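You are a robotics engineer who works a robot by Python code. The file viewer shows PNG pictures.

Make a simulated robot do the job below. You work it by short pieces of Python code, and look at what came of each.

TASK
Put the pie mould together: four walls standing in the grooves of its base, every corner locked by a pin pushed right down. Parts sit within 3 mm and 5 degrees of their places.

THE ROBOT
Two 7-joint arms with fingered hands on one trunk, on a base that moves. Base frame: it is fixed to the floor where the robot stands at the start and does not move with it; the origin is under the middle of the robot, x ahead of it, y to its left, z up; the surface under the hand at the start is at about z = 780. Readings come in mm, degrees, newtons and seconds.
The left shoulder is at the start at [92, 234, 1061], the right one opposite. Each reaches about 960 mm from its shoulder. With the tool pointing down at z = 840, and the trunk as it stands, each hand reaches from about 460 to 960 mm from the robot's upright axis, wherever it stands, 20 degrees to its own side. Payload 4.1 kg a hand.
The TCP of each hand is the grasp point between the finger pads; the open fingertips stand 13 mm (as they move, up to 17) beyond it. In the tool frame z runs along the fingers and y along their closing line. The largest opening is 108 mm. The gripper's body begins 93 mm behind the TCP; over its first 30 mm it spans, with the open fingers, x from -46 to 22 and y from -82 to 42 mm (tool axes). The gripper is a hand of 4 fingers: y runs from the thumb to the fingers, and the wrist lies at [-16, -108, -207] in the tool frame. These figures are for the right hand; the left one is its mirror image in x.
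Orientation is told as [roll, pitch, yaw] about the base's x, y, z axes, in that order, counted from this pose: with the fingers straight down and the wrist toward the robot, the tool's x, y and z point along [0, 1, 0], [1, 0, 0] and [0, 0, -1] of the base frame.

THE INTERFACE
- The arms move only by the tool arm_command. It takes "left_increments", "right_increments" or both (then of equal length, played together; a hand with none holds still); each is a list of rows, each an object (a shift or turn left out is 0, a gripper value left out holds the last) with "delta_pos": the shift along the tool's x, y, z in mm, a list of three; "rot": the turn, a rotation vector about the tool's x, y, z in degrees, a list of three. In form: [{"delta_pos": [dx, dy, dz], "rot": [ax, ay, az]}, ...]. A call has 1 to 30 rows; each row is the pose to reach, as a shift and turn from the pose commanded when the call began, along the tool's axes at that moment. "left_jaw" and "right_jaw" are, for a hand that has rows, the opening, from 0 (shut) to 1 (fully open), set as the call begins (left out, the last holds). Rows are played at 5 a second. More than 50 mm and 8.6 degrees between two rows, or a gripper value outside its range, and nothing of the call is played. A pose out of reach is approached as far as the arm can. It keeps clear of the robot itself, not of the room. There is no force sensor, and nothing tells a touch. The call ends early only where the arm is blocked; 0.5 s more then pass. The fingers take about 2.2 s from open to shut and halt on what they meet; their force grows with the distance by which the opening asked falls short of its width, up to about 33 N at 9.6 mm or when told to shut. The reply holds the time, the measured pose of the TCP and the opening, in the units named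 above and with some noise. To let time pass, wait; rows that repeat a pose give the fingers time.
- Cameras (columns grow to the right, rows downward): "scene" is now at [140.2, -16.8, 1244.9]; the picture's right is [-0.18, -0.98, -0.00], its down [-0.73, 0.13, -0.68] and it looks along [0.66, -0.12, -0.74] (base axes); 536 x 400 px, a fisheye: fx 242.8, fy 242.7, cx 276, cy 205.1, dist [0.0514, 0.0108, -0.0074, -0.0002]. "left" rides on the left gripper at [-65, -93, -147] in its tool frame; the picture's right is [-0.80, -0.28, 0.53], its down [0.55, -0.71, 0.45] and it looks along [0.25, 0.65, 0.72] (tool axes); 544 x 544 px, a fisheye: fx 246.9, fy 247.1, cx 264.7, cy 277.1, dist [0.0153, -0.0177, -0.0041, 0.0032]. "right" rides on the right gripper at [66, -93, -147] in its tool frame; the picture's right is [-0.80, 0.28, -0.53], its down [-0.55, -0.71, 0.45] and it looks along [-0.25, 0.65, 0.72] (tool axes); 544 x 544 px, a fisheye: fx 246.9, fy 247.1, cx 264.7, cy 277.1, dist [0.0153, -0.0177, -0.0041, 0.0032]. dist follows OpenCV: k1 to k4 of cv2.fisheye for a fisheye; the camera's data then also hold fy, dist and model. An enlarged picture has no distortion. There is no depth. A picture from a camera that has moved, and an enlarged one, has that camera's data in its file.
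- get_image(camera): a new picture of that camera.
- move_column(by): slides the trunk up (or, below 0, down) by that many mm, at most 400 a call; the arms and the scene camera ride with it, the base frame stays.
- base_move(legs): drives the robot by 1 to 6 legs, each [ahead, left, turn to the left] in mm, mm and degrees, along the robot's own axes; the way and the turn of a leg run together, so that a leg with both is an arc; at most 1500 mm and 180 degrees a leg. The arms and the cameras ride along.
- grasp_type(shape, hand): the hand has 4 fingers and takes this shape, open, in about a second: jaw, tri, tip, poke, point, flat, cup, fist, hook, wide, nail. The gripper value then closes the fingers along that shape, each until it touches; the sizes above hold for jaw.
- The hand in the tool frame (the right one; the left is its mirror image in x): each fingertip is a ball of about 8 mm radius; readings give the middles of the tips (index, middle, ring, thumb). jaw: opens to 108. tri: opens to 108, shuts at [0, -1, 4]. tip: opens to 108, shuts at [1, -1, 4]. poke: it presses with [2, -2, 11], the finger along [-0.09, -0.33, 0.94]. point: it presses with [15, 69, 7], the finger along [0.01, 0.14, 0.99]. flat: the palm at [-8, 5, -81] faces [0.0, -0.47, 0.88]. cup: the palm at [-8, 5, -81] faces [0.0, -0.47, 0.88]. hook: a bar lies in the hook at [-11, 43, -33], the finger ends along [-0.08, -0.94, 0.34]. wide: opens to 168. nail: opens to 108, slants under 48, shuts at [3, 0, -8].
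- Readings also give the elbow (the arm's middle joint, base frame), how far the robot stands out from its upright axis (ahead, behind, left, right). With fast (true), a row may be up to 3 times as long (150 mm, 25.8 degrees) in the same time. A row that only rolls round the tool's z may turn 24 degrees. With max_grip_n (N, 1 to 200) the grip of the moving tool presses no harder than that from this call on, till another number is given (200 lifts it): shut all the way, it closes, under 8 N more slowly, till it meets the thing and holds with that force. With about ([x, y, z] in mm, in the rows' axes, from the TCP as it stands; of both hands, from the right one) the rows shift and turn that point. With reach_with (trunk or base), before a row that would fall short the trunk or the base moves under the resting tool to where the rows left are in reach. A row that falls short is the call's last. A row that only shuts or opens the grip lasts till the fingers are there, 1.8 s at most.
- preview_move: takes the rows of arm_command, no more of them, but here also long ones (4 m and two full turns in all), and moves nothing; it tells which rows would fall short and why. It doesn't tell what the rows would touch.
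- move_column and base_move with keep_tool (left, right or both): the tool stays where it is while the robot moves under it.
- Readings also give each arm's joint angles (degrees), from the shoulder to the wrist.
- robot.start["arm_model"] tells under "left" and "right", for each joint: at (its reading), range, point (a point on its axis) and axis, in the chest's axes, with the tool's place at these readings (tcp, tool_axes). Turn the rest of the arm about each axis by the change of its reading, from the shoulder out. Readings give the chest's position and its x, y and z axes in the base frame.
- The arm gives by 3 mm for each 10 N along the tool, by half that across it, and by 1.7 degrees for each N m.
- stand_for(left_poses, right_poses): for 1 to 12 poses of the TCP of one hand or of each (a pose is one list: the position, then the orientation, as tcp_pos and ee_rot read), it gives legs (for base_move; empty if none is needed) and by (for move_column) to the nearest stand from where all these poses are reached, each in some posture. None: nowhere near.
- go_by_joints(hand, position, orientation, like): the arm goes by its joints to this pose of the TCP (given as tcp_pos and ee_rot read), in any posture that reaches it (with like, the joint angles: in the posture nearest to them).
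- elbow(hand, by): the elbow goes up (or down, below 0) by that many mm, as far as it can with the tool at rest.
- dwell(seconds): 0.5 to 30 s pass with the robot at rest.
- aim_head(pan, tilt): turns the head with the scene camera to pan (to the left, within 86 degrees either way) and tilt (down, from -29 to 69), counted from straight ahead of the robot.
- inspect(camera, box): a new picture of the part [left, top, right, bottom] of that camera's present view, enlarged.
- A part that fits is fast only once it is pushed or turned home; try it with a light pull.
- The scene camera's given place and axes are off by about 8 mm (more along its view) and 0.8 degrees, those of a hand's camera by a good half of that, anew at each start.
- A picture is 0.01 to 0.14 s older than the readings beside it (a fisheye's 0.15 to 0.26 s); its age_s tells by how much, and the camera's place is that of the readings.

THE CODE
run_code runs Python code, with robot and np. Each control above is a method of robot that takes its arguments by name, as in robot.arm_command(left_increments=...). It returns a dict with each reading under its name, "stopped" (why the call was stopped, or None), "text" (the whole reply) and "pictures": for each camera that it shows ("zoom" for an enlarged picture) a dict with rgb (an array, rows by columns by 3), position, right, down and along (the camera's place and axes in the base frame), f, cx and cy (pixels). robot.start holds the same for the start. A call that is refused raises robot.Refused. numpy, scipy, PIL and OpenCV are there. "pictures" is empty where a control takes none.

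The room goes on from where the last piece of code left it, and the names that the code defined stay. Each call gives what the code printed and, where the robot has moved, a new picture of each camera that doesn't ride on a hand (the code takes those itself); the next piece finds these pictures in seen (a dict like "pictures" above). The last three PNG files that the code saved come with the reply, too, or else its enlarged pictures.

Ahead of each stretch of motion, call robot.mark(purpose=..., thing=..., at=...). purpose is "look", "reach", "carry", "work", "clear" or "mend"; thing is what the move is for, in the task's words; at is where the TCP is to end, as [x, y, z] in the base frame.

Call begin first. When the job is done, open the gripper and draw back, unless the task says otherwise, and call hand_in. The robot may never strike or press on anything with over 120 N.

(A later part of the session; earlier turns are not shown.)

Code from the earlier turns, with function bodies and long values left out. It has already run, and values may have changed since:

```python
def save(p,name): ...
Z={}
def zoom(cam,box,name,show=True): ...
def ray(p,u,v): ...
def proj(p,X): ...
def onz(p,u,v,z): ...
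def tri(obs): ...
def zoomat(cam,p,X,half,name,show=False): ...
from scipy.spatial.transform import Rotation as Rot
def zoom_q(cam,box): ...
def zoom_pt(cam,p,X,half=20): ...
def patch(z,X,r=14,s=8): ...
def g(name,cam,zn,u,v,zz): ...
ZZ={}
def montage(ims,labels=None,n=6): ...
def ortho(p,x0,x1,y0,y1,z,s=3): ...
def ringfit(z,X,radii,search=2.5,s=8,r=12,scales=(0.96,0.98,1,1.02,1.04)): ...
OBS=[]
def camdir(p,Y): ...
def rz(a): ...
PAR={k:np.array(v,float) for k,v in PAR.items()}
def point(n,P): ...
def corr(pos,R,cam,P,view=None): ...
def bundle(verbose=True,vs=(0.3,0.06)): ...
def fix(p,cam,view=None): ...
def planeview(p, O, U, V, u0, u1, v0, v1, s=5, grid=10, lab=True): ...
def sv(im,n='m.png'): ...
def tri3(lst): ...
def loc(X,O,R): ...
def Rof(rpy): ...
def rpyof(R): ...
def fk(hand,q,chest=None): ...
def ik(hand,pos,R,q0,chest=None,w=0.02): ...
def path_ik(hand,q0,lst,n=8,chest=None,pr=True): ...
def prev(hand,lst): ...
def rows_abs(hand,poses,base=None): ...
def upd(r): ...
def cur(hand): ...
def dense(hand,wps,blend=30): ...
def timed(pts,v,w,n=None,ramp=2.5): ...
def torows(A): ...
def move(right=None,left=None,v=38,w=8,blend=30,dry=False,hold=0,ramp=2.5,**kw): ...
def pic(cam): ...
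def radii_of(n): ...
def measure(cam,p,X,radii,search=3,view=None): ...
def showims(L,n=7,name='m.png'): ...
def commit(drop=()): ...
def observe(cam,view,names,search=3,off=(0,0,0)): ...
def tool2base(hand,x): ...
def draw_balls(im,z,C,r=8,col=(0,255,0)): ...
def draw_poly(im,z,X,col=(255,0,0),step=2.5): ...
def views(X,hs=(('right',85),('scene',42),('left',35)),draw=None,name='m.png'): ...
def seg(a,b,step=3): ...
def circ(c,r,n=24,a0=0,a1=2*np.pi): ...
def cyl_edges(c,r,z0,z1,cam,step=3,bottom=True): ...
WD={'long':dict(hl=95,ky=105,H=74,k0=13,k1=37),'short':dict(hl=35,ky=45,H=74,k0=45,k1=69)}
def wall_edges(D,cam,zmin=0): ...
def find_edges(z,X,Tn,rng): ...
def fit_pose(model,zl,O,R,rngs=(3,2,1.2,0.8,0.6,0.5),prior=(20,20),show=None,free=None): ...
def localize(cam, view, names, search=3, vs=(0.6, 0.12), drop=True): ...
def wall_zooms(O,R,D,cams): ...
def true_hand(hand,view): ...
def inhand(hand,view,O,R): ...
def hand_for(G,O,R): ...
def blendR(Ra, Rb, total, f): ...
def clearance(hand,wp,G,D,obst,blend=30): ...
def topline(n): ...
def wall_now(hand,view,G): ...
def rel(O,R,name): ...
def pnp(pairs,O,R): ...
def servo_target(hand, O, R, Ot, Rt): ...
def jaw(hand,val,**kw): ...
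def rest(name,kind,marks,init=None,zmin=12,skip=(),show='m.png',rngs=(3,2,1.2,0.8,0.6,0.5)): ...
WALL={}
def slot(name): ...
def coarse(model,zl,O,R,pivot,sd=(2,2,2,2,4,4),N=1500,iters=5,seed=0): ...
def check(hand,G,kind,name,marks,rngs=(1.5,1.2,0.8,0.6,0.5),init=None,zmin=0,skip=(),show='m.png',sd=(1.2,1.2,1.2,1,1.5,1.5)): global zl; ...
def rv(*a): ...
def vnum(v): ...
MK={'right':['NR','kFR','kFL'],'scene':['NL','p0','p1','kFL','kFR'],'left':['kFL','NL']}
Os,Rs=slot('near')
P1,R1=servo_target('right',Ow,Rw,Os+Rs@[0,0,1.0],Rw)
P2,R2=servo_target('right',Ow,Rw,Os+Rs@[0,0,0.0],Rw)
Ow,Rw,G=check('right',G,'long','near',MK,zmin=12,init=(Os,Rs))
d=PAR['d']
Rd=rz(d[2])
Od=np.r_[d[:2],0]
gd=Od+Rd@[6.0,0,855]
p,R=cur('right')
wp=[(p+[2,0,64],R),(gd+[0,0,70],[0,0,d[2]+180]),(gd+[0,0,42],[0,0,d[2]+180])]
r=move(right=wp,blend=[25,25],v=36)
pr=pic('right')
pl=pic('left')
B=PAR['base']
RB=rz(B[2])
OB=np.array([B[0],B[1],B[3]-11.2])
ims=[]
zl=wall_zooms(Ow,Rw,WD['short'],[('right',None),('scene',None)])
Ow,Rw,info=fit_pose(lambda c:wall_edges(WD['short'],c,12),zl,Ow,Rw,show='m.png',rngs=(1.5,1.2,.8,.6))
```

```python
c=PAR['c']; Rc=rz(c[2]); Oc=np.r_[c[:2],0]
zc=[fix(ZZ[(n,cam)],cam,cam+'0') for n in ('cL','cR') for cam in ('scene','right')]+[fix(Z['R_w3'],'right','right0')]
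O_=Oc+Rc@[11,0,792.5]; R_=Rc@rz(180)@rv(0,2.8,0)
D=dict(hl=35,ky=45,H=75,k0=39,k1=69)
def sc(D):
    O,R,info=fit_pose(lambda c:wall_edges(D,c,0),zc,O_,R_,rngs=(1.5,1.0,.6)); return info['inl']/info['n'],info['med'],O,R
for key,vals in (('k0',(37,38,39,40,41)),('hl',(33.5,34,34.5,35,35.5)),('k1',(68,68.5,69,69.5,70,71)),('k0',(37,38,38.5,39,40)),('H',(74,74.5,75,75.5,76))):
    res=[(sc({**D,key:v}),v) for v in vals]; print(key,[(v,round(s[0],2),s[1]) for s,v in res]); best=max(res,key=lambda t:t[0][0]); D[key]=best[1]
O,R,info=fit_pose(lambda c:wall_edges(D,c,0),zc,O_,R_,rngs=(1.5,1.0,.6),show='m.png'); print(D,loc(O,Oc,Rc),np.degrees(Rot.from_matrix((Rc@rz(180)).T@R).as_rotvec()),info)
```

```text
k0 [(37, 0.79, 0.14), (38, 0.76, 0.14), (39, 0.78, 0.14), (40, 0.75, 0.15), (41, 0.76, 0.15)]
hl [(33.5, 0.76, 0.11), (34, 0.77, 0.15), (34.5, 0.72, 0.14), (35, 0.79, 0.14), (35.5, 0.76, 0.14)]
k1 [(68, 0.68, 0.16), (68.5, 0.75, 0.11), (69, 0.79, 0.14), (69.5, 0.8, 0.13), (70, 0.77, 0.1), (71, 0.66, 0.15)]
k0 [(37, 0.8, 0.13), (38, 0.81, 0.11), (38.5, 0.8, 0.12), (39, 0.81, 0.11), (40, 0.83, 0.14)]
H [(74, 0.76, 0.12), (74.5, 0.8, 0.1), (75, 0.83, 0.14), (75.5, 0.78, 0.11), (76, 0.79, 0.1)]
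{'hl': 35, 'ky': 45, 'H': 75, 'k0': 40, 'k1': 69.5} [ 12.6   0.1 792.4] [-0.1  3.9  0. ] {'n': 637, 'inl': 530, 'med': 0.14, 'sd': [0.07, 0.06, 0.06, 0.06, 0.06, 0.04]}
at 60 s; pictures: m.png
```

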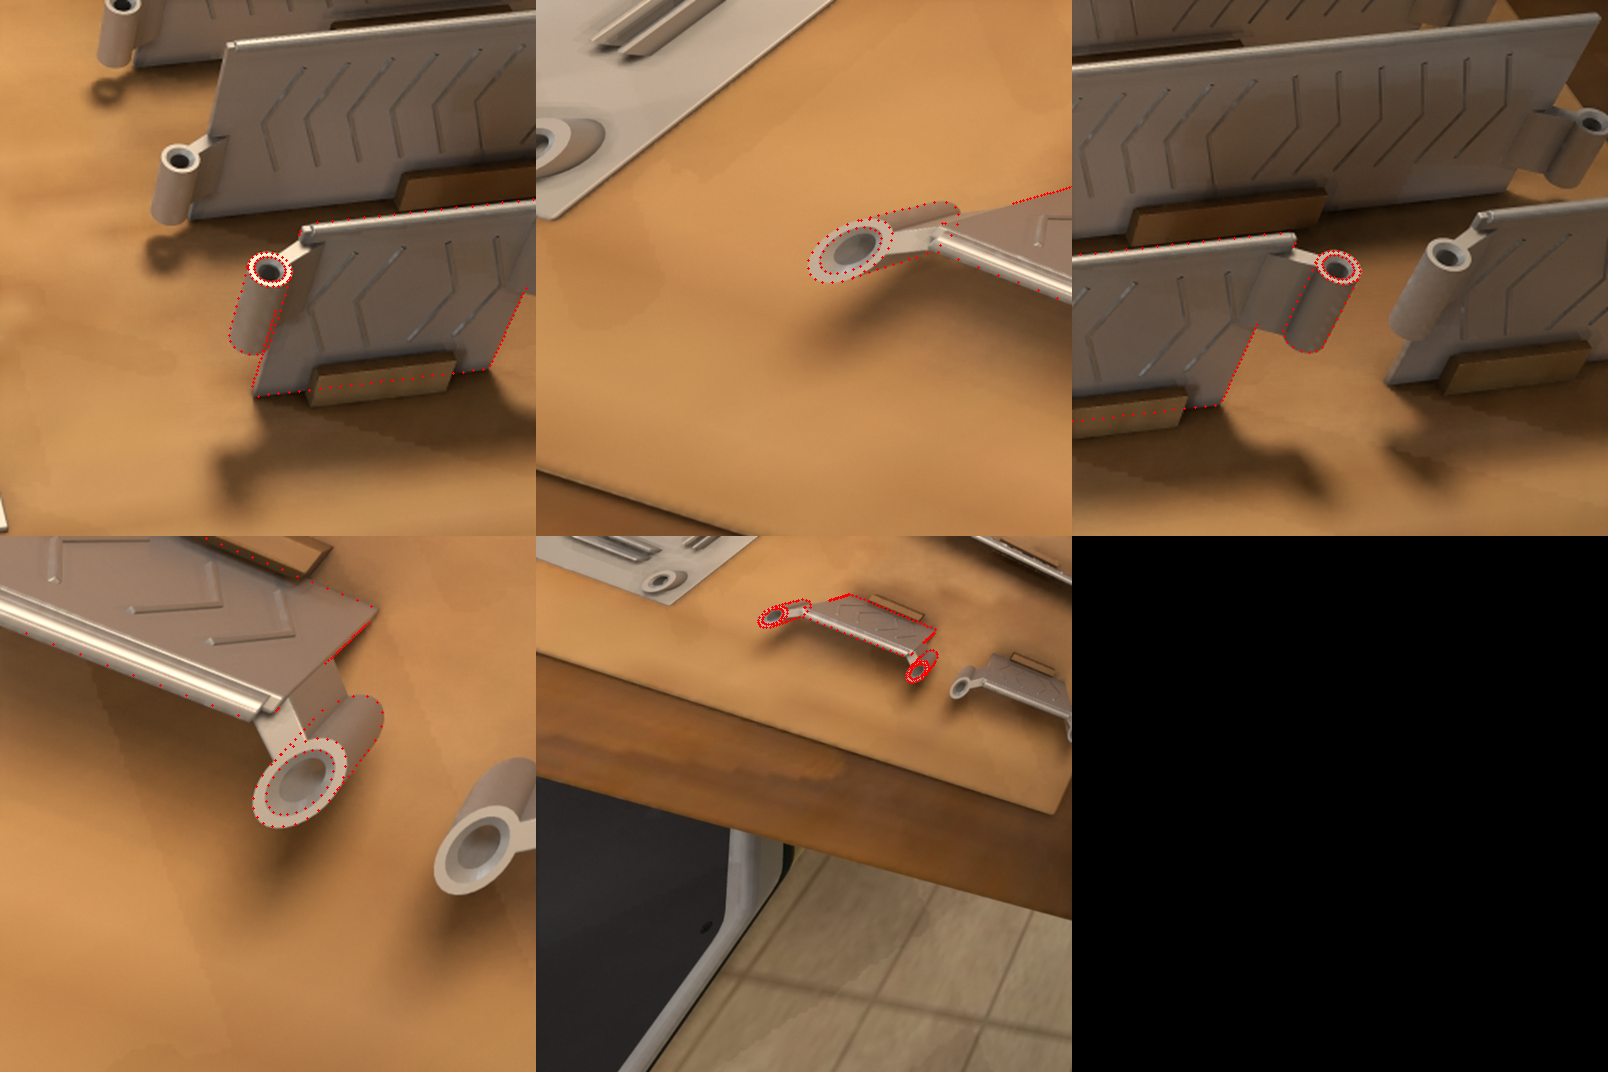

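```python
WD['short']=dict(hl=35,ky=45,H=75,k0=39.8,k1=69.7)
gd=Od+Rd@[9.0,0.5,855]
r=move(right=[(gd,[0,0,d[2]+180])],v=13)
jaw('right',0,max_grip_n=200)
zs=views(Od+[0,0,850],hs=(('right',80),('scene',32),('left',25)))
```

```text
rows 6 t 61.8 stopped None
  right [456.2, -351.2, 853.9] [0.0, -0.3, 177.1] w 33.8 q [106.6, 74.7, -125.4, 97.3, -48.9, 91.4, 26.3]
jaw 64.1 [456.7, -353.1, 853.6] [0.0, -0.4, 177.1] 0.0 [[9.6, 4.7, 3.7], [-9.1, 3.5, 3.5], [-27.2, -7.8, -65.3], [1.4, -10.2, 2.5]]
at 64 s; pictures: scene, m.png
```

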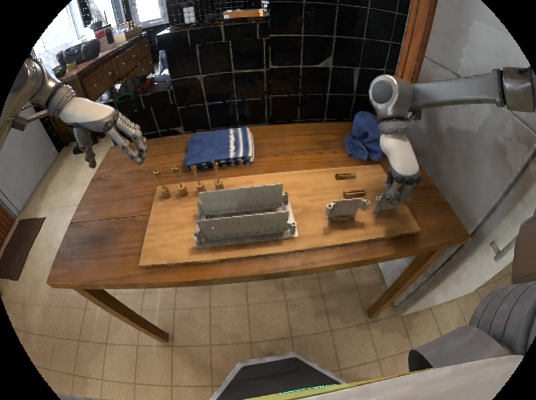

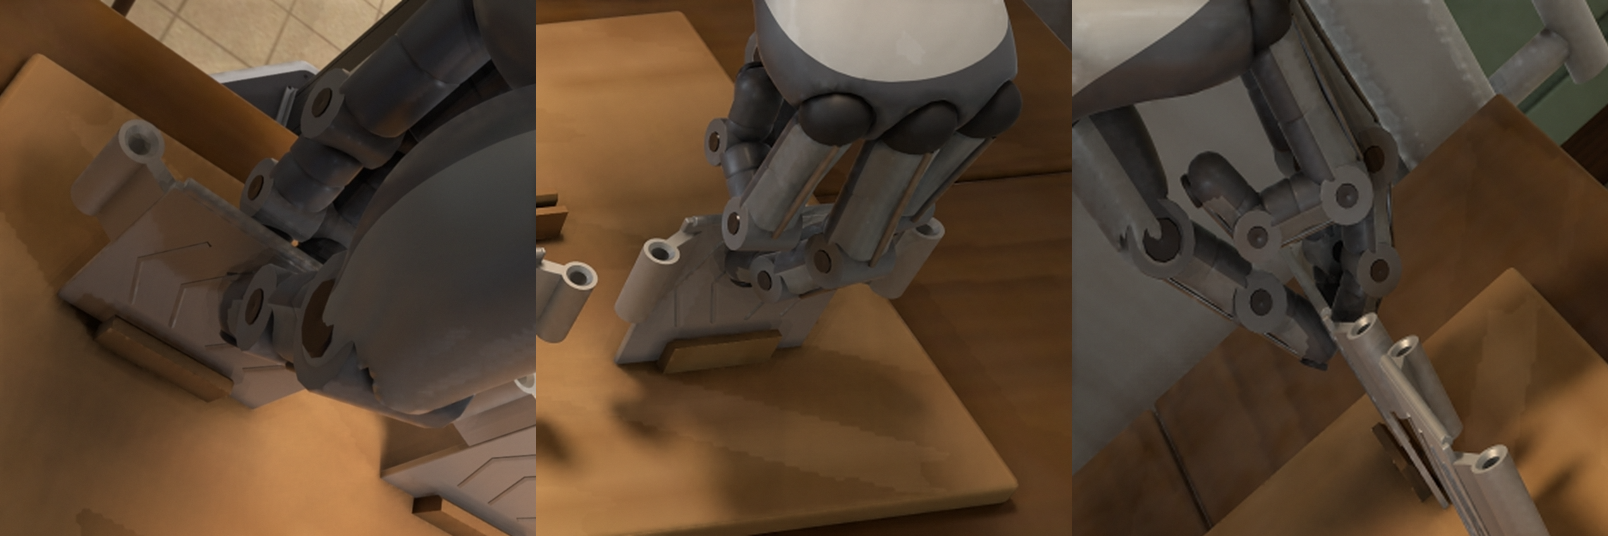

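```python
Os,Rs=slot('right'); by=PAR['base'][2]
Rt=Rof([0,-5,by-90]); Pt=Os+Rs@[12,0,46+61]
p,R=cur('right')
wp=[(p+[0,0,100],R),((p+Pt)/2*[1,1,0]+[0,0,958],Rof([0,-2.5,by-135])),(Pt*[1,1,0]+[0,0,950],Rof([0,-5,by-93])),(Pt,Rt)]
move(right=wp,dry=True,v=30,blend=[22,60,30])
move(right=wp+[(Os+Rs@[2,0,61],Rt)],dry=True,v=30,blend=[22,60,30,10])
```

```text
18 rows: every row is in reach
right fingertips at the last pose, as now bent (base frame): [[499.0, -116.0, 899.0], [482.0, -114.0, 898.0], [464.0, -97.0, 966.0], [492.0, -103.0, 898.0]]
20 rows: every row is in reach
right fingertips at the last pose, as now bent (base frame): [[500.0, -106.0, 853.0], [482.0, -104.0, 852.0], [465.0, -87.0, 920.0], [493.0, -93.0, 852.0]]
at 64 s; pictures: scene
```

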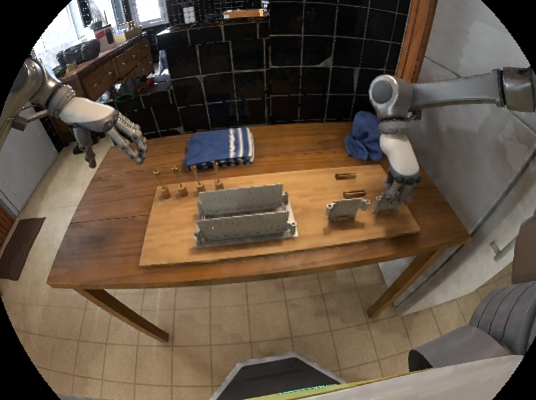

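```python
robot.mark(purpose='carry',thing='short wall (right groove)',at=(Os+[0,0,61]).round(1).tolist())
r=move(right=wp,v=30,blend=[22,60,30],ramp=3); print(r['right_fingertips'],r['right_elbow'])
def base_edges(cam):
    E=[]
    for s in (1,-1):
        E.append(seg([s*55.7,-115,0],[s*55.7,115,0],4) if cam[0]*s<55.7 else seg([s*55.9,-115,-2],[s*55.9,115,-2],4))
        E.append(seg([-55,s*116.2,0],[55,s*116.2,0],3) if cam[1]*s<116.2 else seg([-55,s*116.5,-2],[55,s*116.5,-2],3))
        for t in (1,-1): E+=cyl_edges((s*45,t*105),6,-0.3,10,cam,step=2)
    return np.vstack([e[0] for e in E]),np.vstack([e[1] for e in E])
pr=pic('right'); pl=pic('left'); sv(np.hstack([pl['rgb'],pr['rgb']]))
```

```text
rows 19 t 68.6 stopped None
  right [491.1, -108.3, 901.8] [0.5, -5.1, -93.6] w 0.0 q [121.1, 34.8, -113.3, 100.1, -67.7, 98.0, -13.8]
[[9.6, 4.7, 3.7], [-9.1, 3.5, 3.5], [-27.0, -5.1, -71.1], [1.4, -10.2, 2.5]] [415.1, -260.6, 1273.8]
at 69 s; pictures: scene, m.png
```

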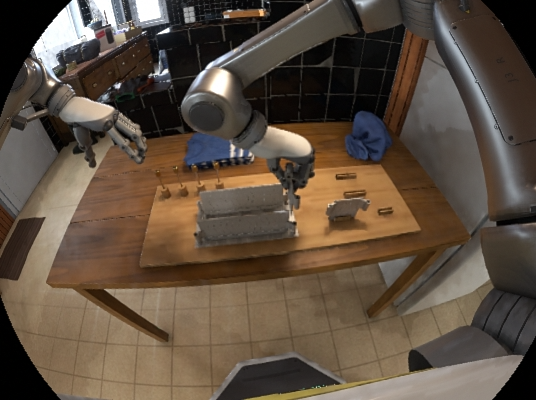

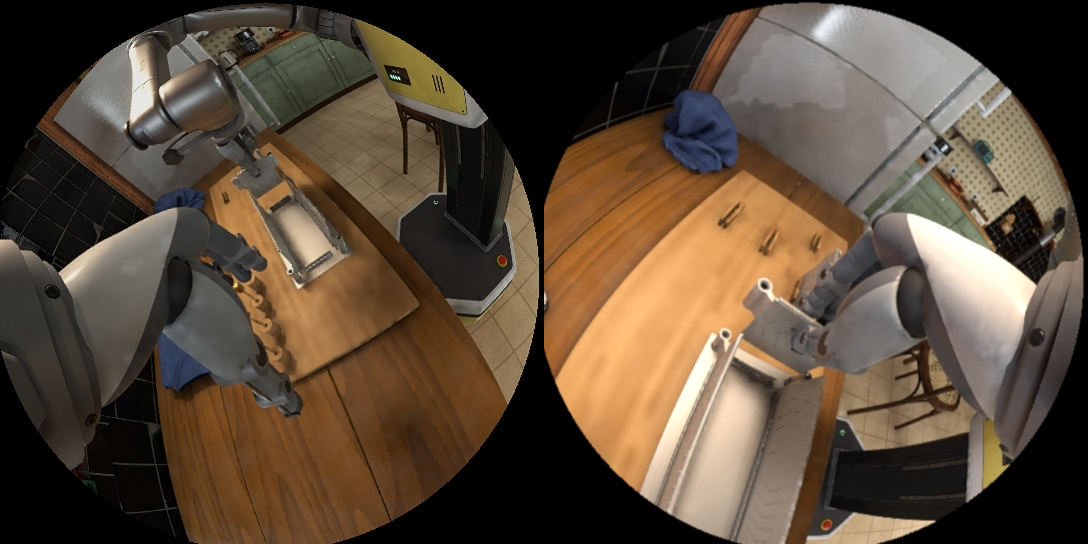

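```python
KIND={'far':'long','near':'long','left':'short','right':'short'}
def hidden(X,cam,skip=None):
    h=np.zeros(len(X),bool)
    for n,(O,R) in WALL.items():
        if n==skip: continue
        D=WD[KIND[n]]; c=R.T@(cam-O); x=(X-O)@R
        t=c[0]/(c[0]-x[:,0]+1e-9); P=c+t[:,None]*(x-c)
        h|=(t>0)&(t<1)&(abs(P[:,1])<D['hl']+1.5)&(P[:,2]>-1)&(P[:,2]<D['H']+3)
        for s in (1,-1):
            k=np.array([8,s*D['ky']]); dd=(x-c)[:,:2]; t=((k-c[:2])*dd).sum(1)/(dd**2).sum(1); P=c+t[:,None]*(x-c)
            dist=np.linalg.norm(P[:,:2]-k,axis=1); own=np.linalg.norm(x[:,:2]-k,axis=1)<9
            h|=(t>0)&(t<1)&(dist<6.5)&(P[:,2]>D['k0']-2)&(P[:,2]<D['k1']+4)&~own
    return h
STATIC=['far']
def base_frame(): B=PAR['base']; return np.array([B[0],B[1],B[3]-11.2]),rz(B[2])
def static_model(cam):
    OB,RB=base_frame(); cw=OB+RB@cam
    M,T=base_edges(cam); keep=~hidden(OB+M@RB.T,cw); Ms=[M[keep]];Ts=[T[keep]]
    for n in STATIC:
        O,R=WALL[n]; m,t=wall_edges(WD[KIND[n]],R.T@(cw-O),14); X=O+m@R.T; keep=~hidden(X,cw,n)
        Ms.append(((X-OB)@RB)[keep]); Ts.append((t@R.T@RB)[keep])
    return np.vstack(Ms),np.vstack(Ts)
def localize_edges(cam,view,show=None,prior=(0.8,0.12),ends=(-1,1)):
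    OB,RB=base_frame(); PAR.pop('v_'+view,None); q=fix(pic(cam),cam); zl_=[]
    for s in ends:
        X=OB+RB@[0,s*85,15]; u,v=proj(q,X)[0]
        if np.hypot(u-q['cx'],v-q['cy'])>255: continue
        h=int(np.clip(247*68/np.linalg.norm(X-q['position']),22,90)); zl_.append(fix(zoom_pt(cam,q,X,h),cam))
    # pivot the prior at the camera
    C=q['position']; off=RB.T@(C-OB)
    mdl=lambda c:(lambda m:(m[0]-off,m[1]))(static_model(c+off))
    O,R,info=fit_pose(mdl,zl_,C,RB,rngs=(2.5,1.8,1.2,.8,.6,.5),prior=prior,show=show)
    # seen = D*(X-C)+O  ->  true camera
    D=R@RB.T; pos=C+D.T@(C-O); Rq=np.array([q['right'],q['down'],q['along']])
    w=np.degrees(Rot.from_matrix(Rq@D.T@Rq.T).as_rotvec())
    PAR['v_'+view]=np.r_[Rq@(pos-C),w]; print(view,np.round(PAR['v_'+view],2).tolist(),info['inl'],info['n'],info['med'])
WALL['far']=(WALL['far'][0],WALL['far'][1])
O,R=WALL['far']; dk=(PAR['kFL']+PAR['kFR'])/2-(O+R@[8,0,37]); print(dk); WALL['far']=(O+dk,R)
for cam in ('right','left','scene'): localize_edges(cam,cam+'_t',show=cam+'.png')
```

```text
[ 0.1  0.2 -0.3]
right_t [0.26, 0.61, -0.41, 0.01, 0.06, -0.05] 99 164 0.15
left_t [-0.14, 0.59, -2.14, 0.08, 0.01, -0.19] 193 319 0.16
scene_t [-0.1, -0.02, 0.36, -0.0, -0.0, -0.04] 269 331 0.1
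at 69 s; pictures: right.png, left.png, scene.png
```

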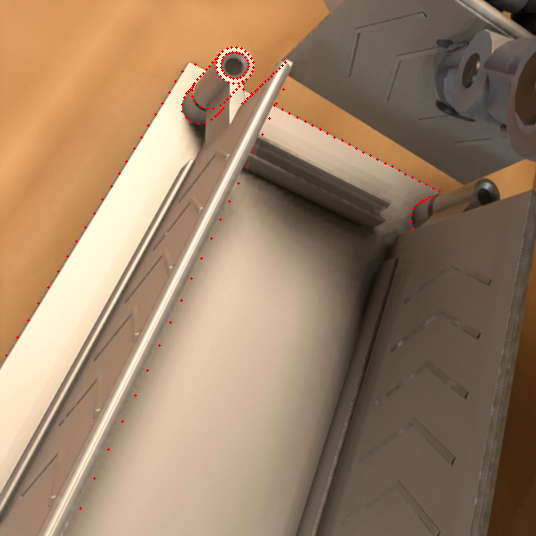

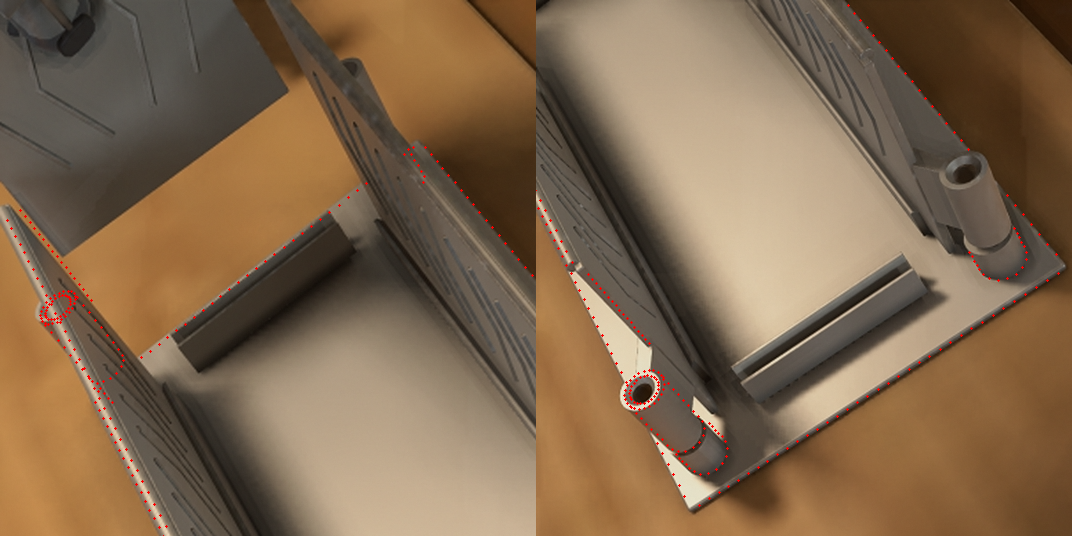

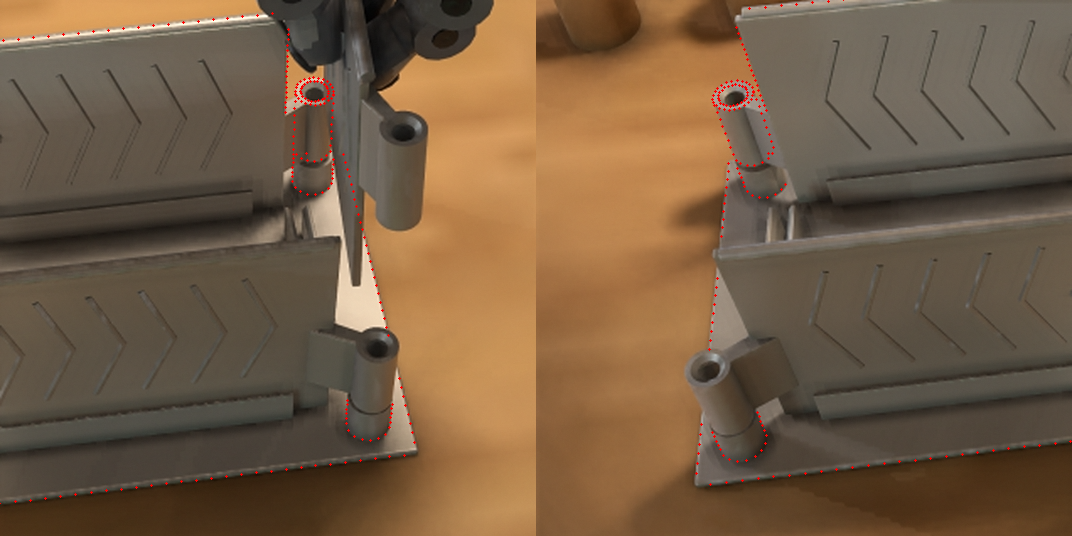

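```python
e=bundle(False,vs=(0.8,0.12))
seenv={}
for o in OBS: seenv.setdefault(o['view'],[]).append(o)
for cam in ('left','scene'):
    for v,os_ in seenv.items():
        if os_[0]['cam']==cam and len(os_)>=2 and v!=cam+'0':
            pos,R=corr(os_[0]['pos'],os_[0]['R'],cam,PAR,v)
            q=dict(position=pos,right=R[0],down=R[1],along=R[2],f=1000,cx=0,cy=0)
            print(v,len(os_),np.round(pos,1),np.round(proj(q,[497,-4,800])[0],1),end=' | ')
    print()
q=fix(pic('right'),'right','right_t'); O,R=WALL['far']
z1=fix(zoom_pt('right',q,O+R@[0,-85,70],30),'right','right_t')
q=fix(pic('scene'),'scene','scene_t'); z2=fix(zoom_pt('scene',q,O+R@[0,85,70],12),'scene','scene_t')
sv(np.hstack([planeview(z1,O+R@[0,0,74.5],R[:,1],R[:,0],-100,-75,-10,10,s=20,grid=2),planeview(z2,O+R@[-1,0,0],R[:,1],R[:,2],75,100,64,84,s=20,grid=2)]))
```

```text
left1 7 [ 503.5  347.1 1129.1] [ 137.7 -203.9] | left2 6 [ 503.3  347.5 1128.9] [ 136.4 -203.1] | left3 4 [ 502.5  348.4 1128.3] [ 135.4 -202.9] | left4 3 [ 502.6  348.4 1128.4] [ 135.4 -203.1] | left5 3 [ 502.5  348.5 1128.4] [ 135.5 -203.2] | left6 3 [ 502.5  348.5 1128.4] [ 135.5 -203.2] | left7 3 [ 502.6  348.4 1128.4] [ 135.4 -203. ] | left8 3 [ 502.5  348.5 1128.3] [ 135.2 -202.7] | left9 2 [ 502.6  347.1 1127.8] [ 135.7 -202.3] | left10 2 [ 502.2  347.3 1128.6] [ 135.1 -203.4] | left11 2 [ 502.2  347.4 1128.7] [ 135.3 -203.1] | left12 2 [ 501.8  347.2 1128.7] [ 134.8 -202.4] | left13 2 [ 502.2  347.3 1128.8] [ 135.3 -203. ] | left14 2 [ 502.2  347.4 1128.6] [ 135.  -203.2] | left15 2 [ 501.9  347.2 1128.6] [ 134.9 -202.9] | left16 2 [ 502.   347.4 1128.7] [ 135.1 -203.1] | left17 2 [ 502.2  347.4 1128.6] [ 135.  -203.3] | left18 2 [ 502.2  347.4 1128.6] [ 135.  -203.3] | left19 2 [ 501.9  347.6 1128.7] [ 134.8 -202.9] | left20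 2 [ 502.2  347.4 1128.7] [ 135.  -203.3] | 
scene1 11 [ 142.5  -11.1 1238.6] [-131.    62.7] | scene2 6 [ 142.7  -11.1 1238.7] [-130.9   62.7] | scene3 6 [ 143.5   -9.2 1241.8] [-128.    66.4] | scene4 5 [ 143.6   -9.1 1241.7] [-127.9   66.4] | scene5 5 [ 143.6   -9.  1241.6] [-127.8   66.5] | scene6 5 [ 143.6   -9.1 1241.6] [-127.8   66.5] | scene7 5 [ 143.6   -9.1 1241.7] [-128.    66.4] | scene8 5 [ 143.2   -9.1 1241.9] [-128.1   66.3] | scene9 5 [ 143.   -10.6 1242.3] [-129.7   67.1] | scene10 2 [ 143.3   -9.1 1241. ] [-128.    65.5] | scene11 5 [ 143.2   -9.1 1241. ] [-128.2   65.5] | scene12 5 [ 142.2   -9.2 1241.4] [-128.2   65.4] | scene13 5 [ 143.3   -9.2 1241. ] [-128.1   65.4] | scene14 5 [ 143.3   -9.  1241.1] [-128.    65.5] | scene15 5 [ 142.7   -9.1 1241.3] [-128.1   65.4] | scene16 5 [ 143.    -9.1 1241.1] [-128.1   65.5] | scene17 5 [ 143.2   -9.1 1241.6] [-128.   66.] | scene18 5 [ 143.2   -9.1 1241.5] [-128.   66.] | scene19 5 [ 142.6   -9.  1241.7] [-127.9   65.9] | scene20 5 [ 143.3   -9.1 1241.6] [-127.9   66. ] | scene21 4 [ 143.3   -9.  1241.5] [-128.   66.] | scene22 4 [ 143.3   -9.  1241.5] [-127.8   66. ] | scene23 4 [ 142.6  -11.  1242. ] [-130.    66.6] |
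at 69 s; pictures: m.png
```

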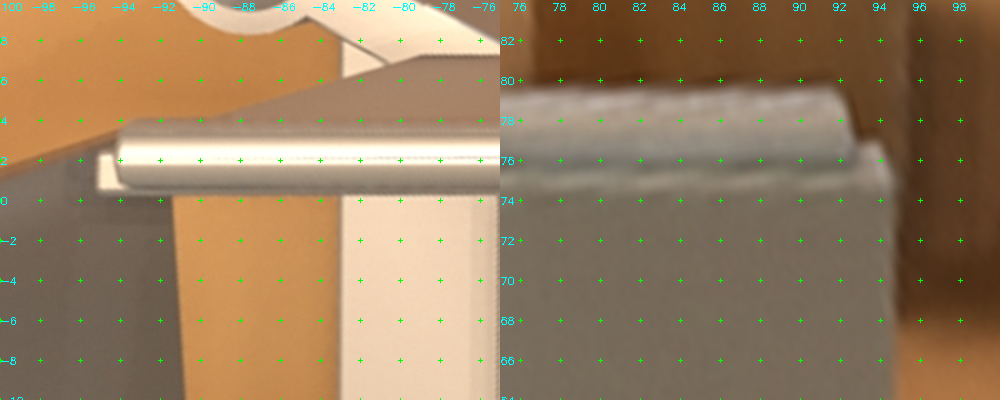

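```python
for k in WD: WD[k].update(H=74,bx=1.1,bz=0.0)
def wall_edges(D,cam,zmin=0):
    hl,H=D['hl'],D['H']; E=[]; t=1
    sx=1 if cam[0]>0 else -1
    for s in (1,-1):
        x=-sx*t if cam[1]*s>hl else sx*t
        for za,zb in ((max(zmin,1),D['k0']-1),(D['k1']+1,H-2)):
            if zb-za>2: E.append(seg([x,s*hl,za],[x,s*hl,zb],2))
        c=(8,s*D['ky'])
        E+= [circ([*c,D['k1']],5.5),circ([*c,D['k1']],4)]+cyl_edges(c,5.5,D['k0'],D['k1'],cam)
    if zmin==0: E.append(seg([sx*t,-hl,0],[sx*t,hl,0],3))
    c=np.array([D['bx'],H+D['bz']]); d=np.array([cam[0],cam[2]])-c; d/=np.linalg.norm(d); n=np.array([-d[1],d[0]]); n*=np.sign(n[1])
    p=c+1.8*n
    if np.array([-1,H])@n>p@n: p=np.array([-1,H])
    E.append(seg([p[0],-hl+2,p[1]],[p[0],hl-2,p[1]],4))
    M=np.vstack([e[0] for e in E]); T=np.vstack([e[1] for e in E])
    # drop knuckle points hidden by the wall's own plate
    tt=cam[0]/(cam[0]-M[:,0]+1e-9); P=cam+tt[:,None]*(M-cam)
    hid=(M[:,0]>2.4)&(cam[0]<0)&(abs(P[:,1])<hl+.7)&(P[:,2]>0)&(P[:,2]<H+2.5)&(abs(M[:,1])>hl)
    return M[~hid],T[~hid]
OB,RB=base_frame(); print([loc(PAR[k],OB,RB).round(2).tolist() for k in ('kFL','kFR')])
def vis_model(name,kind,O,R,zmin):
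    def m(c):
        M,T=wall_edges(WD[kind],c,zmin); k=~hidden(O+M@R.T,O+R@c,name); return M[k],T[k]
    return m
def refit(name,cams,show=None,zmin=13):
    O,R=WALL[name]; kind=KIND[name]
    zl_=wall_zooms(O,R,WD[kind],cams)
    O,R,info=fit_pose(vis_model(name,kind,O,R,zmin),zl_,O,R,rngs=(2,1.5,1.2,.8,.6,.5),show=show); WALL[name]=(O,R); print(name,rel(O,R,name),info)
STATIC=[]
for cam in ('right','left','scene'): localize_edges(cam,cam+'_t',prior=(0.6,0.1))
cams=[(c,c+'_t') for c in ('right','left','scene')]
refit('far',cams); refit('near',cams)
STATIC=['far']
for cam in ('right','left','scene'): localize_edges(cam,cam+'_t',prior=(0.6,0.1))
refit('far',cams,'m1.png'); refit('near',cams)
def check2(hand,G,name,cams=('right','left','scene'),init=None,zmin=0,sd=(1.2,1.2,1.2,1,1.5,1.5),show='m.png'):
    global zl
    kind=KIND[name]
    for cam in cams: localize_edges(cam,cam+'_t',prior=(0.7,0.1) if cam!='scene' else (0.4,0.05))
    O,R=init if init is not None else wall_now(hand,hand+'_t',G)
    print('pred',rel(O,R,name))
    zl=wall_zooms(O,R,WD[kind],[(c,c+'_t') for c in cams]); mdl=vis_model(name,kind,O,R,zmin)
    if sd is not None: O,R=coarse(mdl,zl,O,R,np.array([0,0,59.]),sd)
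    O,R,info=fit_pose(vis_model(name,kind,O,R,zmin),zl,O,R,rngs=(1.5,1.2,0.8,0.6,0.5),show=show); print('fit',rel(O,R,name),info)
    return O,R,(inhand(hand,hand+'_t',O,R) if hand else None)
G=(np.array([0,-7,61.]),Rof([0,-5,by-90]).T@Rs)
Ow,Rw,G=check2('right',G,'right',sd=(2,2,2,1.5,4,4))
```

```text
[[45.05, 105.4, 37.2], [45.36, -104.68, 37.15]]
right_t [0.13, 0.33, -0.08, -0.05, 0.02, -0.01] 54 69 0.0
left_t [0.38, -0.1, -0.45, 0.03, 0.01, -0.05] 136 179 0.1
scene_t [-0.18, 0.06, 0.85, 0.0, 0.01, -0.04] 134 162 0.09
far ([1.41, 0.33, 0.05], [0.26, -1.26, 0.11]) {'n': 466, 'inl': 321, 'med': 0.15, 'sd': [0.09, 0.05, 0.06, 0.04, 0.08, 0.02]}
near ([-0.38, 0.39, 0.06], [-0.06, 3.76, 0.06]) {'n': 470, 'inl': 365, 'med': 0.1, 'sd': [0.08, 0.04, 0.05, 0.03, 0.08, 0.02]}
right_t [-0.05, 0.49, -0.05, -0.02, 0.04, -0.03] 105 163 0.15
left_t [0.34, -0.11, -0.47, 0.03, 0.02, -0.05] 256 350 0.1
scene_t [-0.19, 0.05, 0.61, 0.0, 0.02, -0.03] 241 324 0.11
far ([1.42, 0.35, 0.08], [0.27, -1.26, 0.11]) {'n': 475, 'inl': 331, 'med': 0.15, 'sd': [0.08, 0.05, 0.07, 0.04, 0.08, 0.02]}
near ([-0.37, 0.35, 0.07], [-0.1, 3.73, 0.06]) {'n': 465, 'inl': 367, 'med': 0.1, 'sd': [0.08, 0.04, 0.05, 0.03, 0.08, 0.02]}
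right_t [-0.08, 0.55, 0.03, -0.01, 0.04, -0.03] 109 161 0.14
left_t [0.35, -0.14, -0.51, 0.03, 0.01, -0.05] 256 352 0.1
scene_t [0.01, 0.0, 0.14, 0.0, -0.01, 0.03] 244 327 0.1
pred ([5.62, -0.72, 45.42], [0.45, -0.11, -0.56])
coarse [-0.1  1.5  0.7  0.2 -1.4 -2.8]
fit ([6.85, 0.9, 46.18], [0.48, -1.13, -3.69]) {'n': 464, 'inl': 328, 'med': 0.15, 'sd': [0.06, 0.05, 0.06, 0.06, 0.06, 0.07]}
at 69 s; pictures: m1.png, m.png
```

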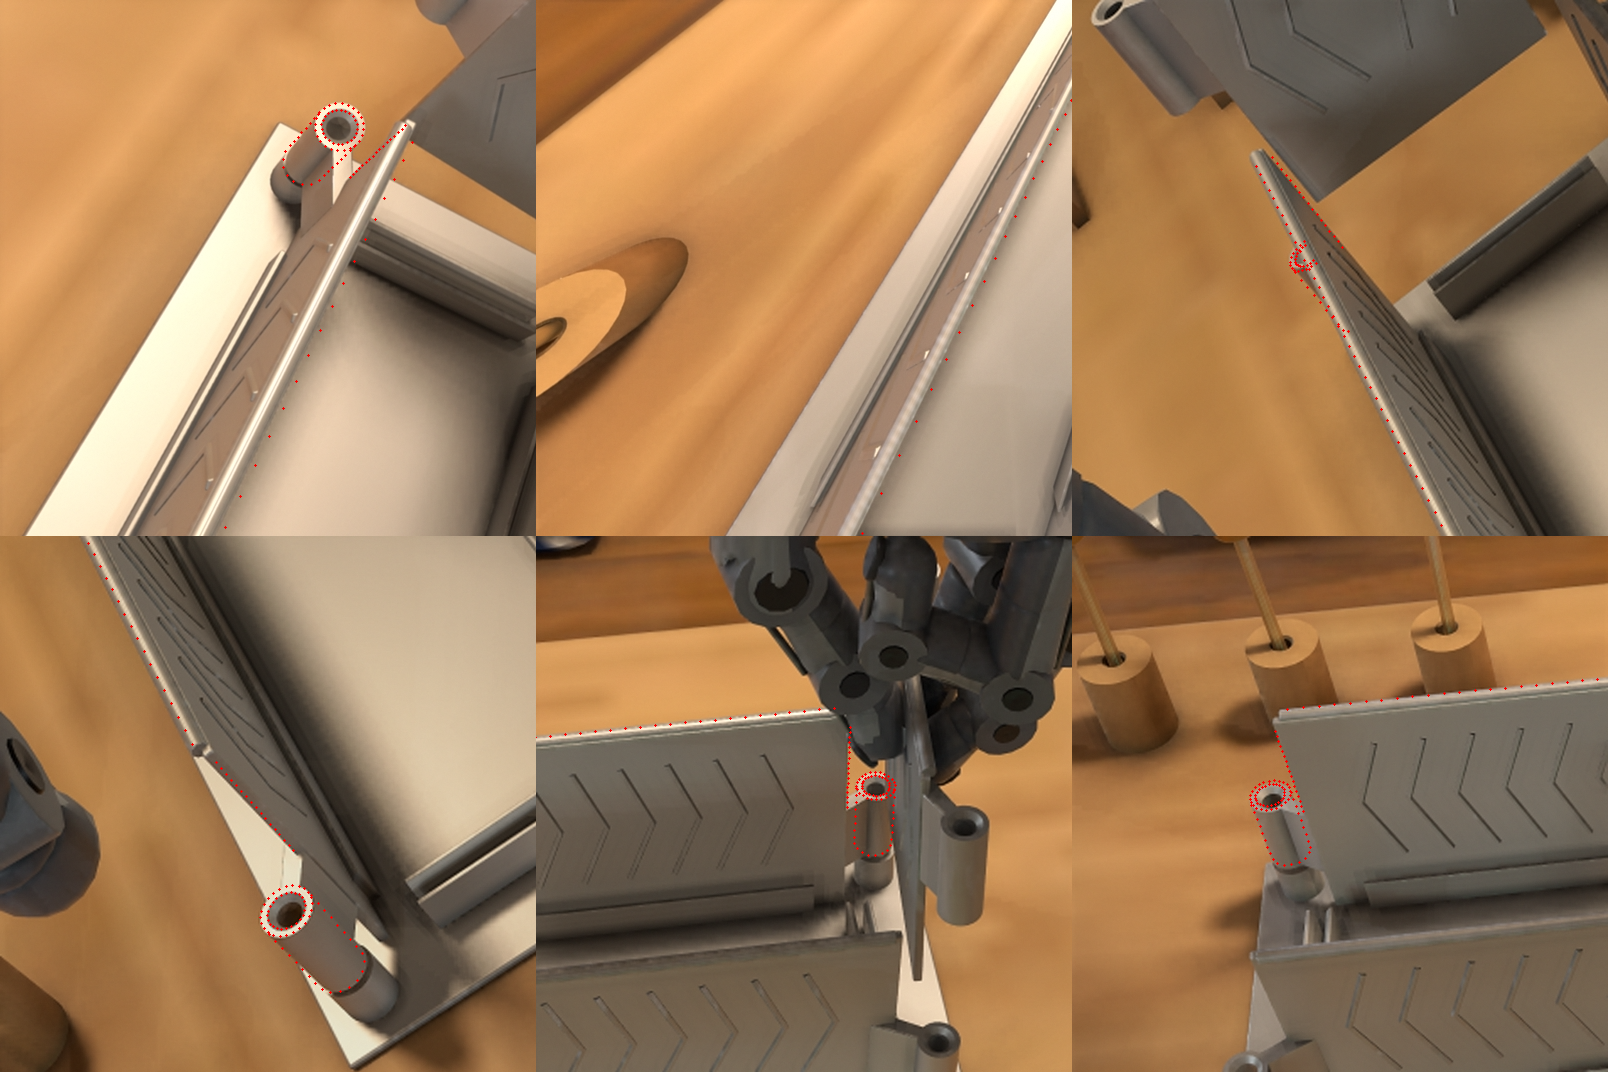

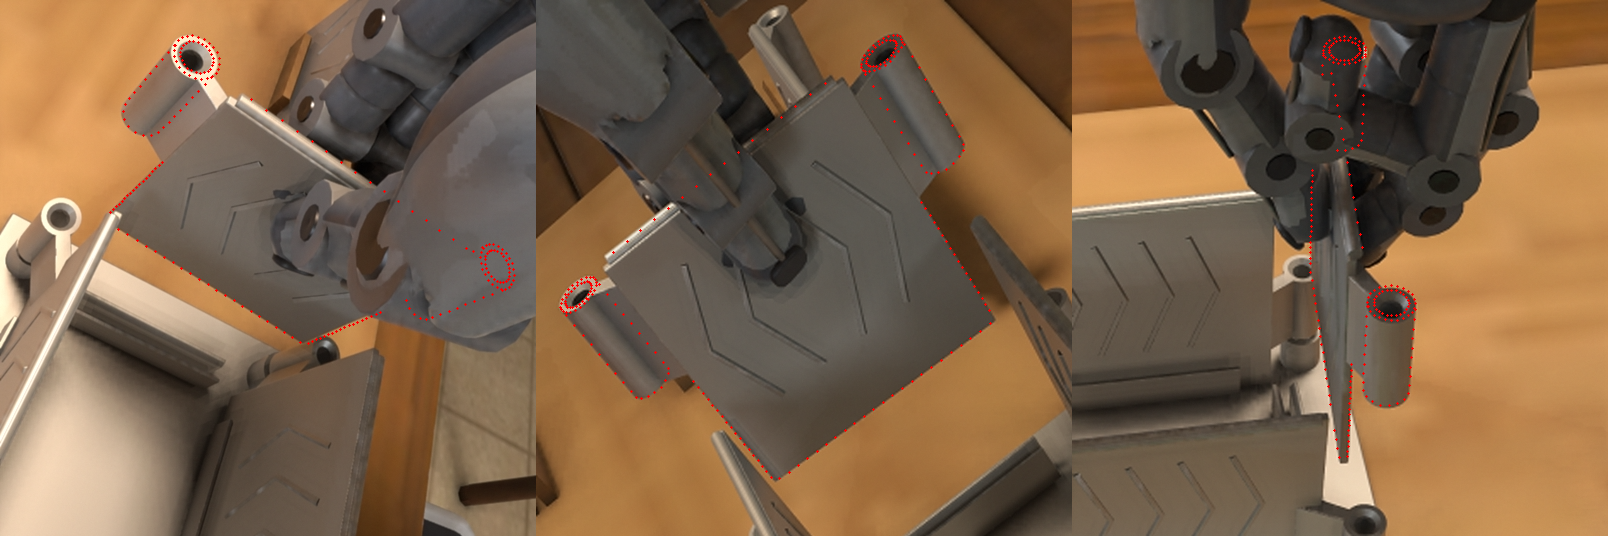

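```python
Of,Rf=slot('far'); Rf2=Rf@rv(0,0.4,0.08); WALL['far']=((PAR['kFL']+PAR['kFR'])/2-Rf2@[8,0,37],Rf2)
def static_model(cam):
    OB,RB=base_frame(); cw=OB+RB@cam
    M,T=base_edges(cam); keep=~hidden(OB+M@RB.T,cw); Ms=[M[keep]];Ts=[T[keep]]
    for n in STATIC:
        O,R=WALL[n]; m,t=wall_edges(WD[KIND[n]],R.T@(cw-O),14); X=O+m@R.T; keep=~hidden(X,cw,n)&(m[:,2]<40)
        Ms.append(((X-OB)@RB)[keep]); Ts.append((t@R.T@RB)[keep])
    return np.vstack(Ms),np.vstack(Ts)
Os,Rs=slot('right')
W=[servo_target('right',Ow,Rw,Os+Rs@d,Rs) for d in ([2.5,0,38],[0.3,0,14.5])]
r=move(right=W,v=7,w=2,blend=8); print(r['right_fingertips'])
Ow,Rw,G=check2('right',G,'right')
```

```text
rows 8 t 71.4 stopped None
  right [490.5, -106.7, 870.2] [0.0, -3.8, -89.5] w 0.0 q [118.8, 33.5, -113.9, 101.8, -70.9, 94.0, -14.2]
[[9.9, 3.2, 4.0], [-9.1, 3.5, 3.5], [-27.0, -5.1, -71.1], [1.4, -10.2, 2.5]]
right_t [-0.2, 0.61, 0.07, -0.04, -0.01, 0.01] 73 104 0.09
left_t [0.91, -0.25, 0.67, -0.01, 0.02, -0.09] 211 257 0.1
scene_t [-0.05, -0.02, 0.32, -0.0, -0.01, -0.02] 178 245 0.1
pred ([3.59, -0.28, 14.35], [-0.01, 0.2, 0.35])
coarse [-1.4 -1.2  0.1  0.3  0.6  0.8]
fit ([2.37, -1.46, 14.23], [-0.05, 0.28, 0.74]) {'n': 459, 'inl': 401, 'med': 0.09, 'sd': [0.05, 0.07, 0.05, 0.07, 0.05, 0.07]}
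at 71 s; pictures: scene, m.png
```

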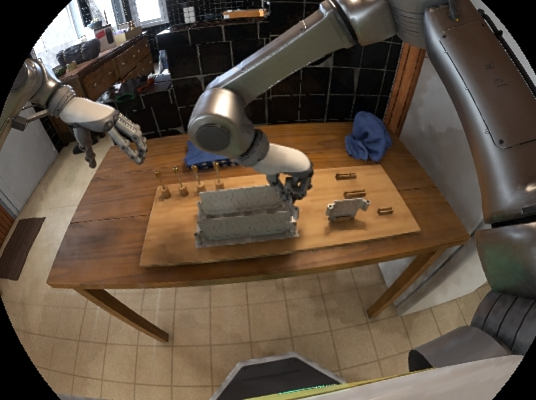

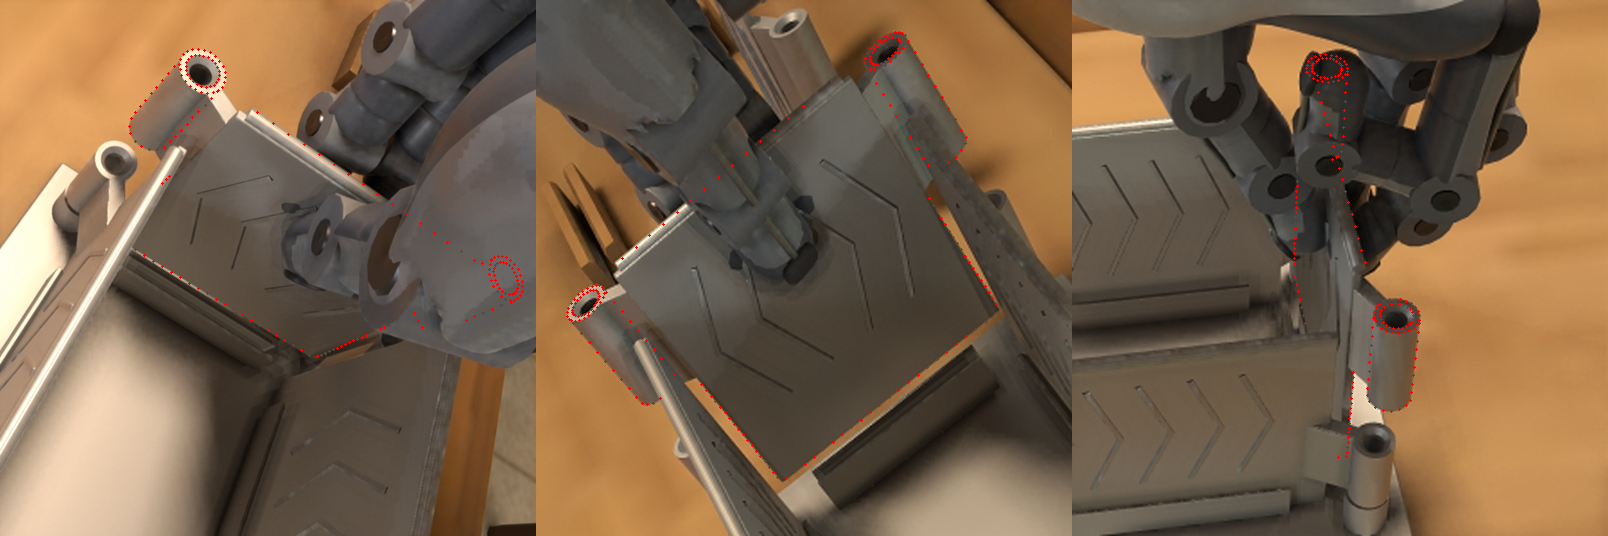

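```python
W=[servo_target('right',Ow,Rw,Os+Rs@d,Rs) for d in ([0,0,13.5],[0,0,5])]
r=move(right=W,v=2.2,w=0.8,blend=0.8,ramp=1.5); print(r['right_fingertips'])
Ow,Rw,G=check2('right',G,'right',zmin=6)
```

```text
rows 7 t 73.3 stopped None
  right [492.7, -103.6, 861.4] [0.0, -3.9, -90.0] w 0.0 q [117.8, 32.5, -114.2, 100.9, -71.1, 93.7, -13.6]
[[9.9, 3.2, 4.0], [-9.1, 3.5, 3.5], [-27.0, -5.1, -71.1], [1.4, -10.2, 2.5]]
right_t [0.52, -0.13, 0.07, 0.01, 0.03, 0.03] 62 95 0.16
left_t [0.92, -0.24, 0.62, -0.01, 0.01, -0.08] 219 271 0.09
scene_t [-0.09, 0.07, 0.28, -0.0, -0.01, -0.0] 174 238 0.11
pred ([0.19, 0.49, 6.27], [-0.04, 0.11, 0.23])
coarse [ 0.1 -0.  -2.4 -0.5 -0.  -0.7]
fit ([-0.01, 0.13, 4.35], [-0.2, -0.24, 0.2]) {'n': 376, 'inl': 312, 'med': 0.09, 'sd': [0.06, 0.16, 0.07, 0.15, 0.06, 0.09]}
at 73 s; pictures: scene, m.png
```

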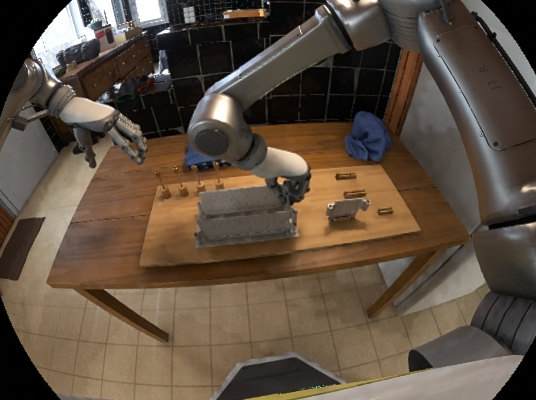

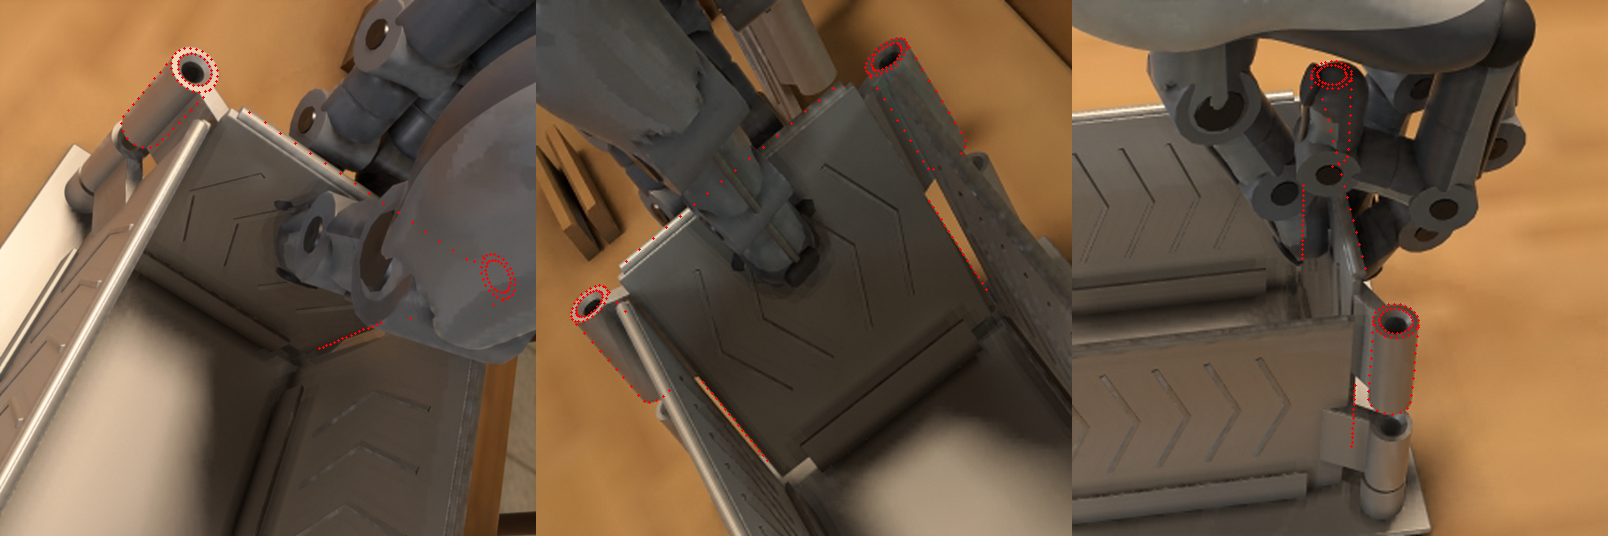

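```python
W=[servo_target('right',Ow,Rw,Os+Rs@[0,0,-0.1],Rs)]
r=move(right=W,v=2.2,w=0.8,ramp=1.5); print(r['right_fingertips'])
Ow,Rw,G=check2('right',G,'right',zmin=12,init=(Os,Rs))
```

```text
rows 4 t 74.6 stopped None
  right [491.5, -103.1, 857.0] [0.4, -4.1, -90.6] w 0.0 q [117.5, 32.1, -114.4, 100.9, -71.3, 93.4, -12.5]
[[9.9, 3.2, 4.0], [-9.1, 3.5, 3.5], [-27.0, -5.1, -71.1], [1.4, -10.2, 2.5]]
right_t [0.38, -0.85, 0.22, 0.05, 0.03, 0.03] 59 94 0.16
left_t [0.96, -0.24, 0.58, 0.0, 0.01, -0.09] 209 272 0.1
scene_t [-0.04, 0.0, 0.3, -0.0, -0.0, -0.02] 180 254 0.1
pred ([0.0, 0.0, 0.0], [0.0, 0.0, 0.0])
coarse [ 0.1  0.2 -0.1 -0.2 -0.2 -0.7]
fit ([-0.2, 0.41, 0.54], [0.35, -0.5, 0.05]) {'n': 370, 'inl': 313, 'med': 0.1, 'sd': [0.07, 0.19, 0.06, 0.17, 0.06, 0.07]}
at 75 s; pictures: scene, m.png
```

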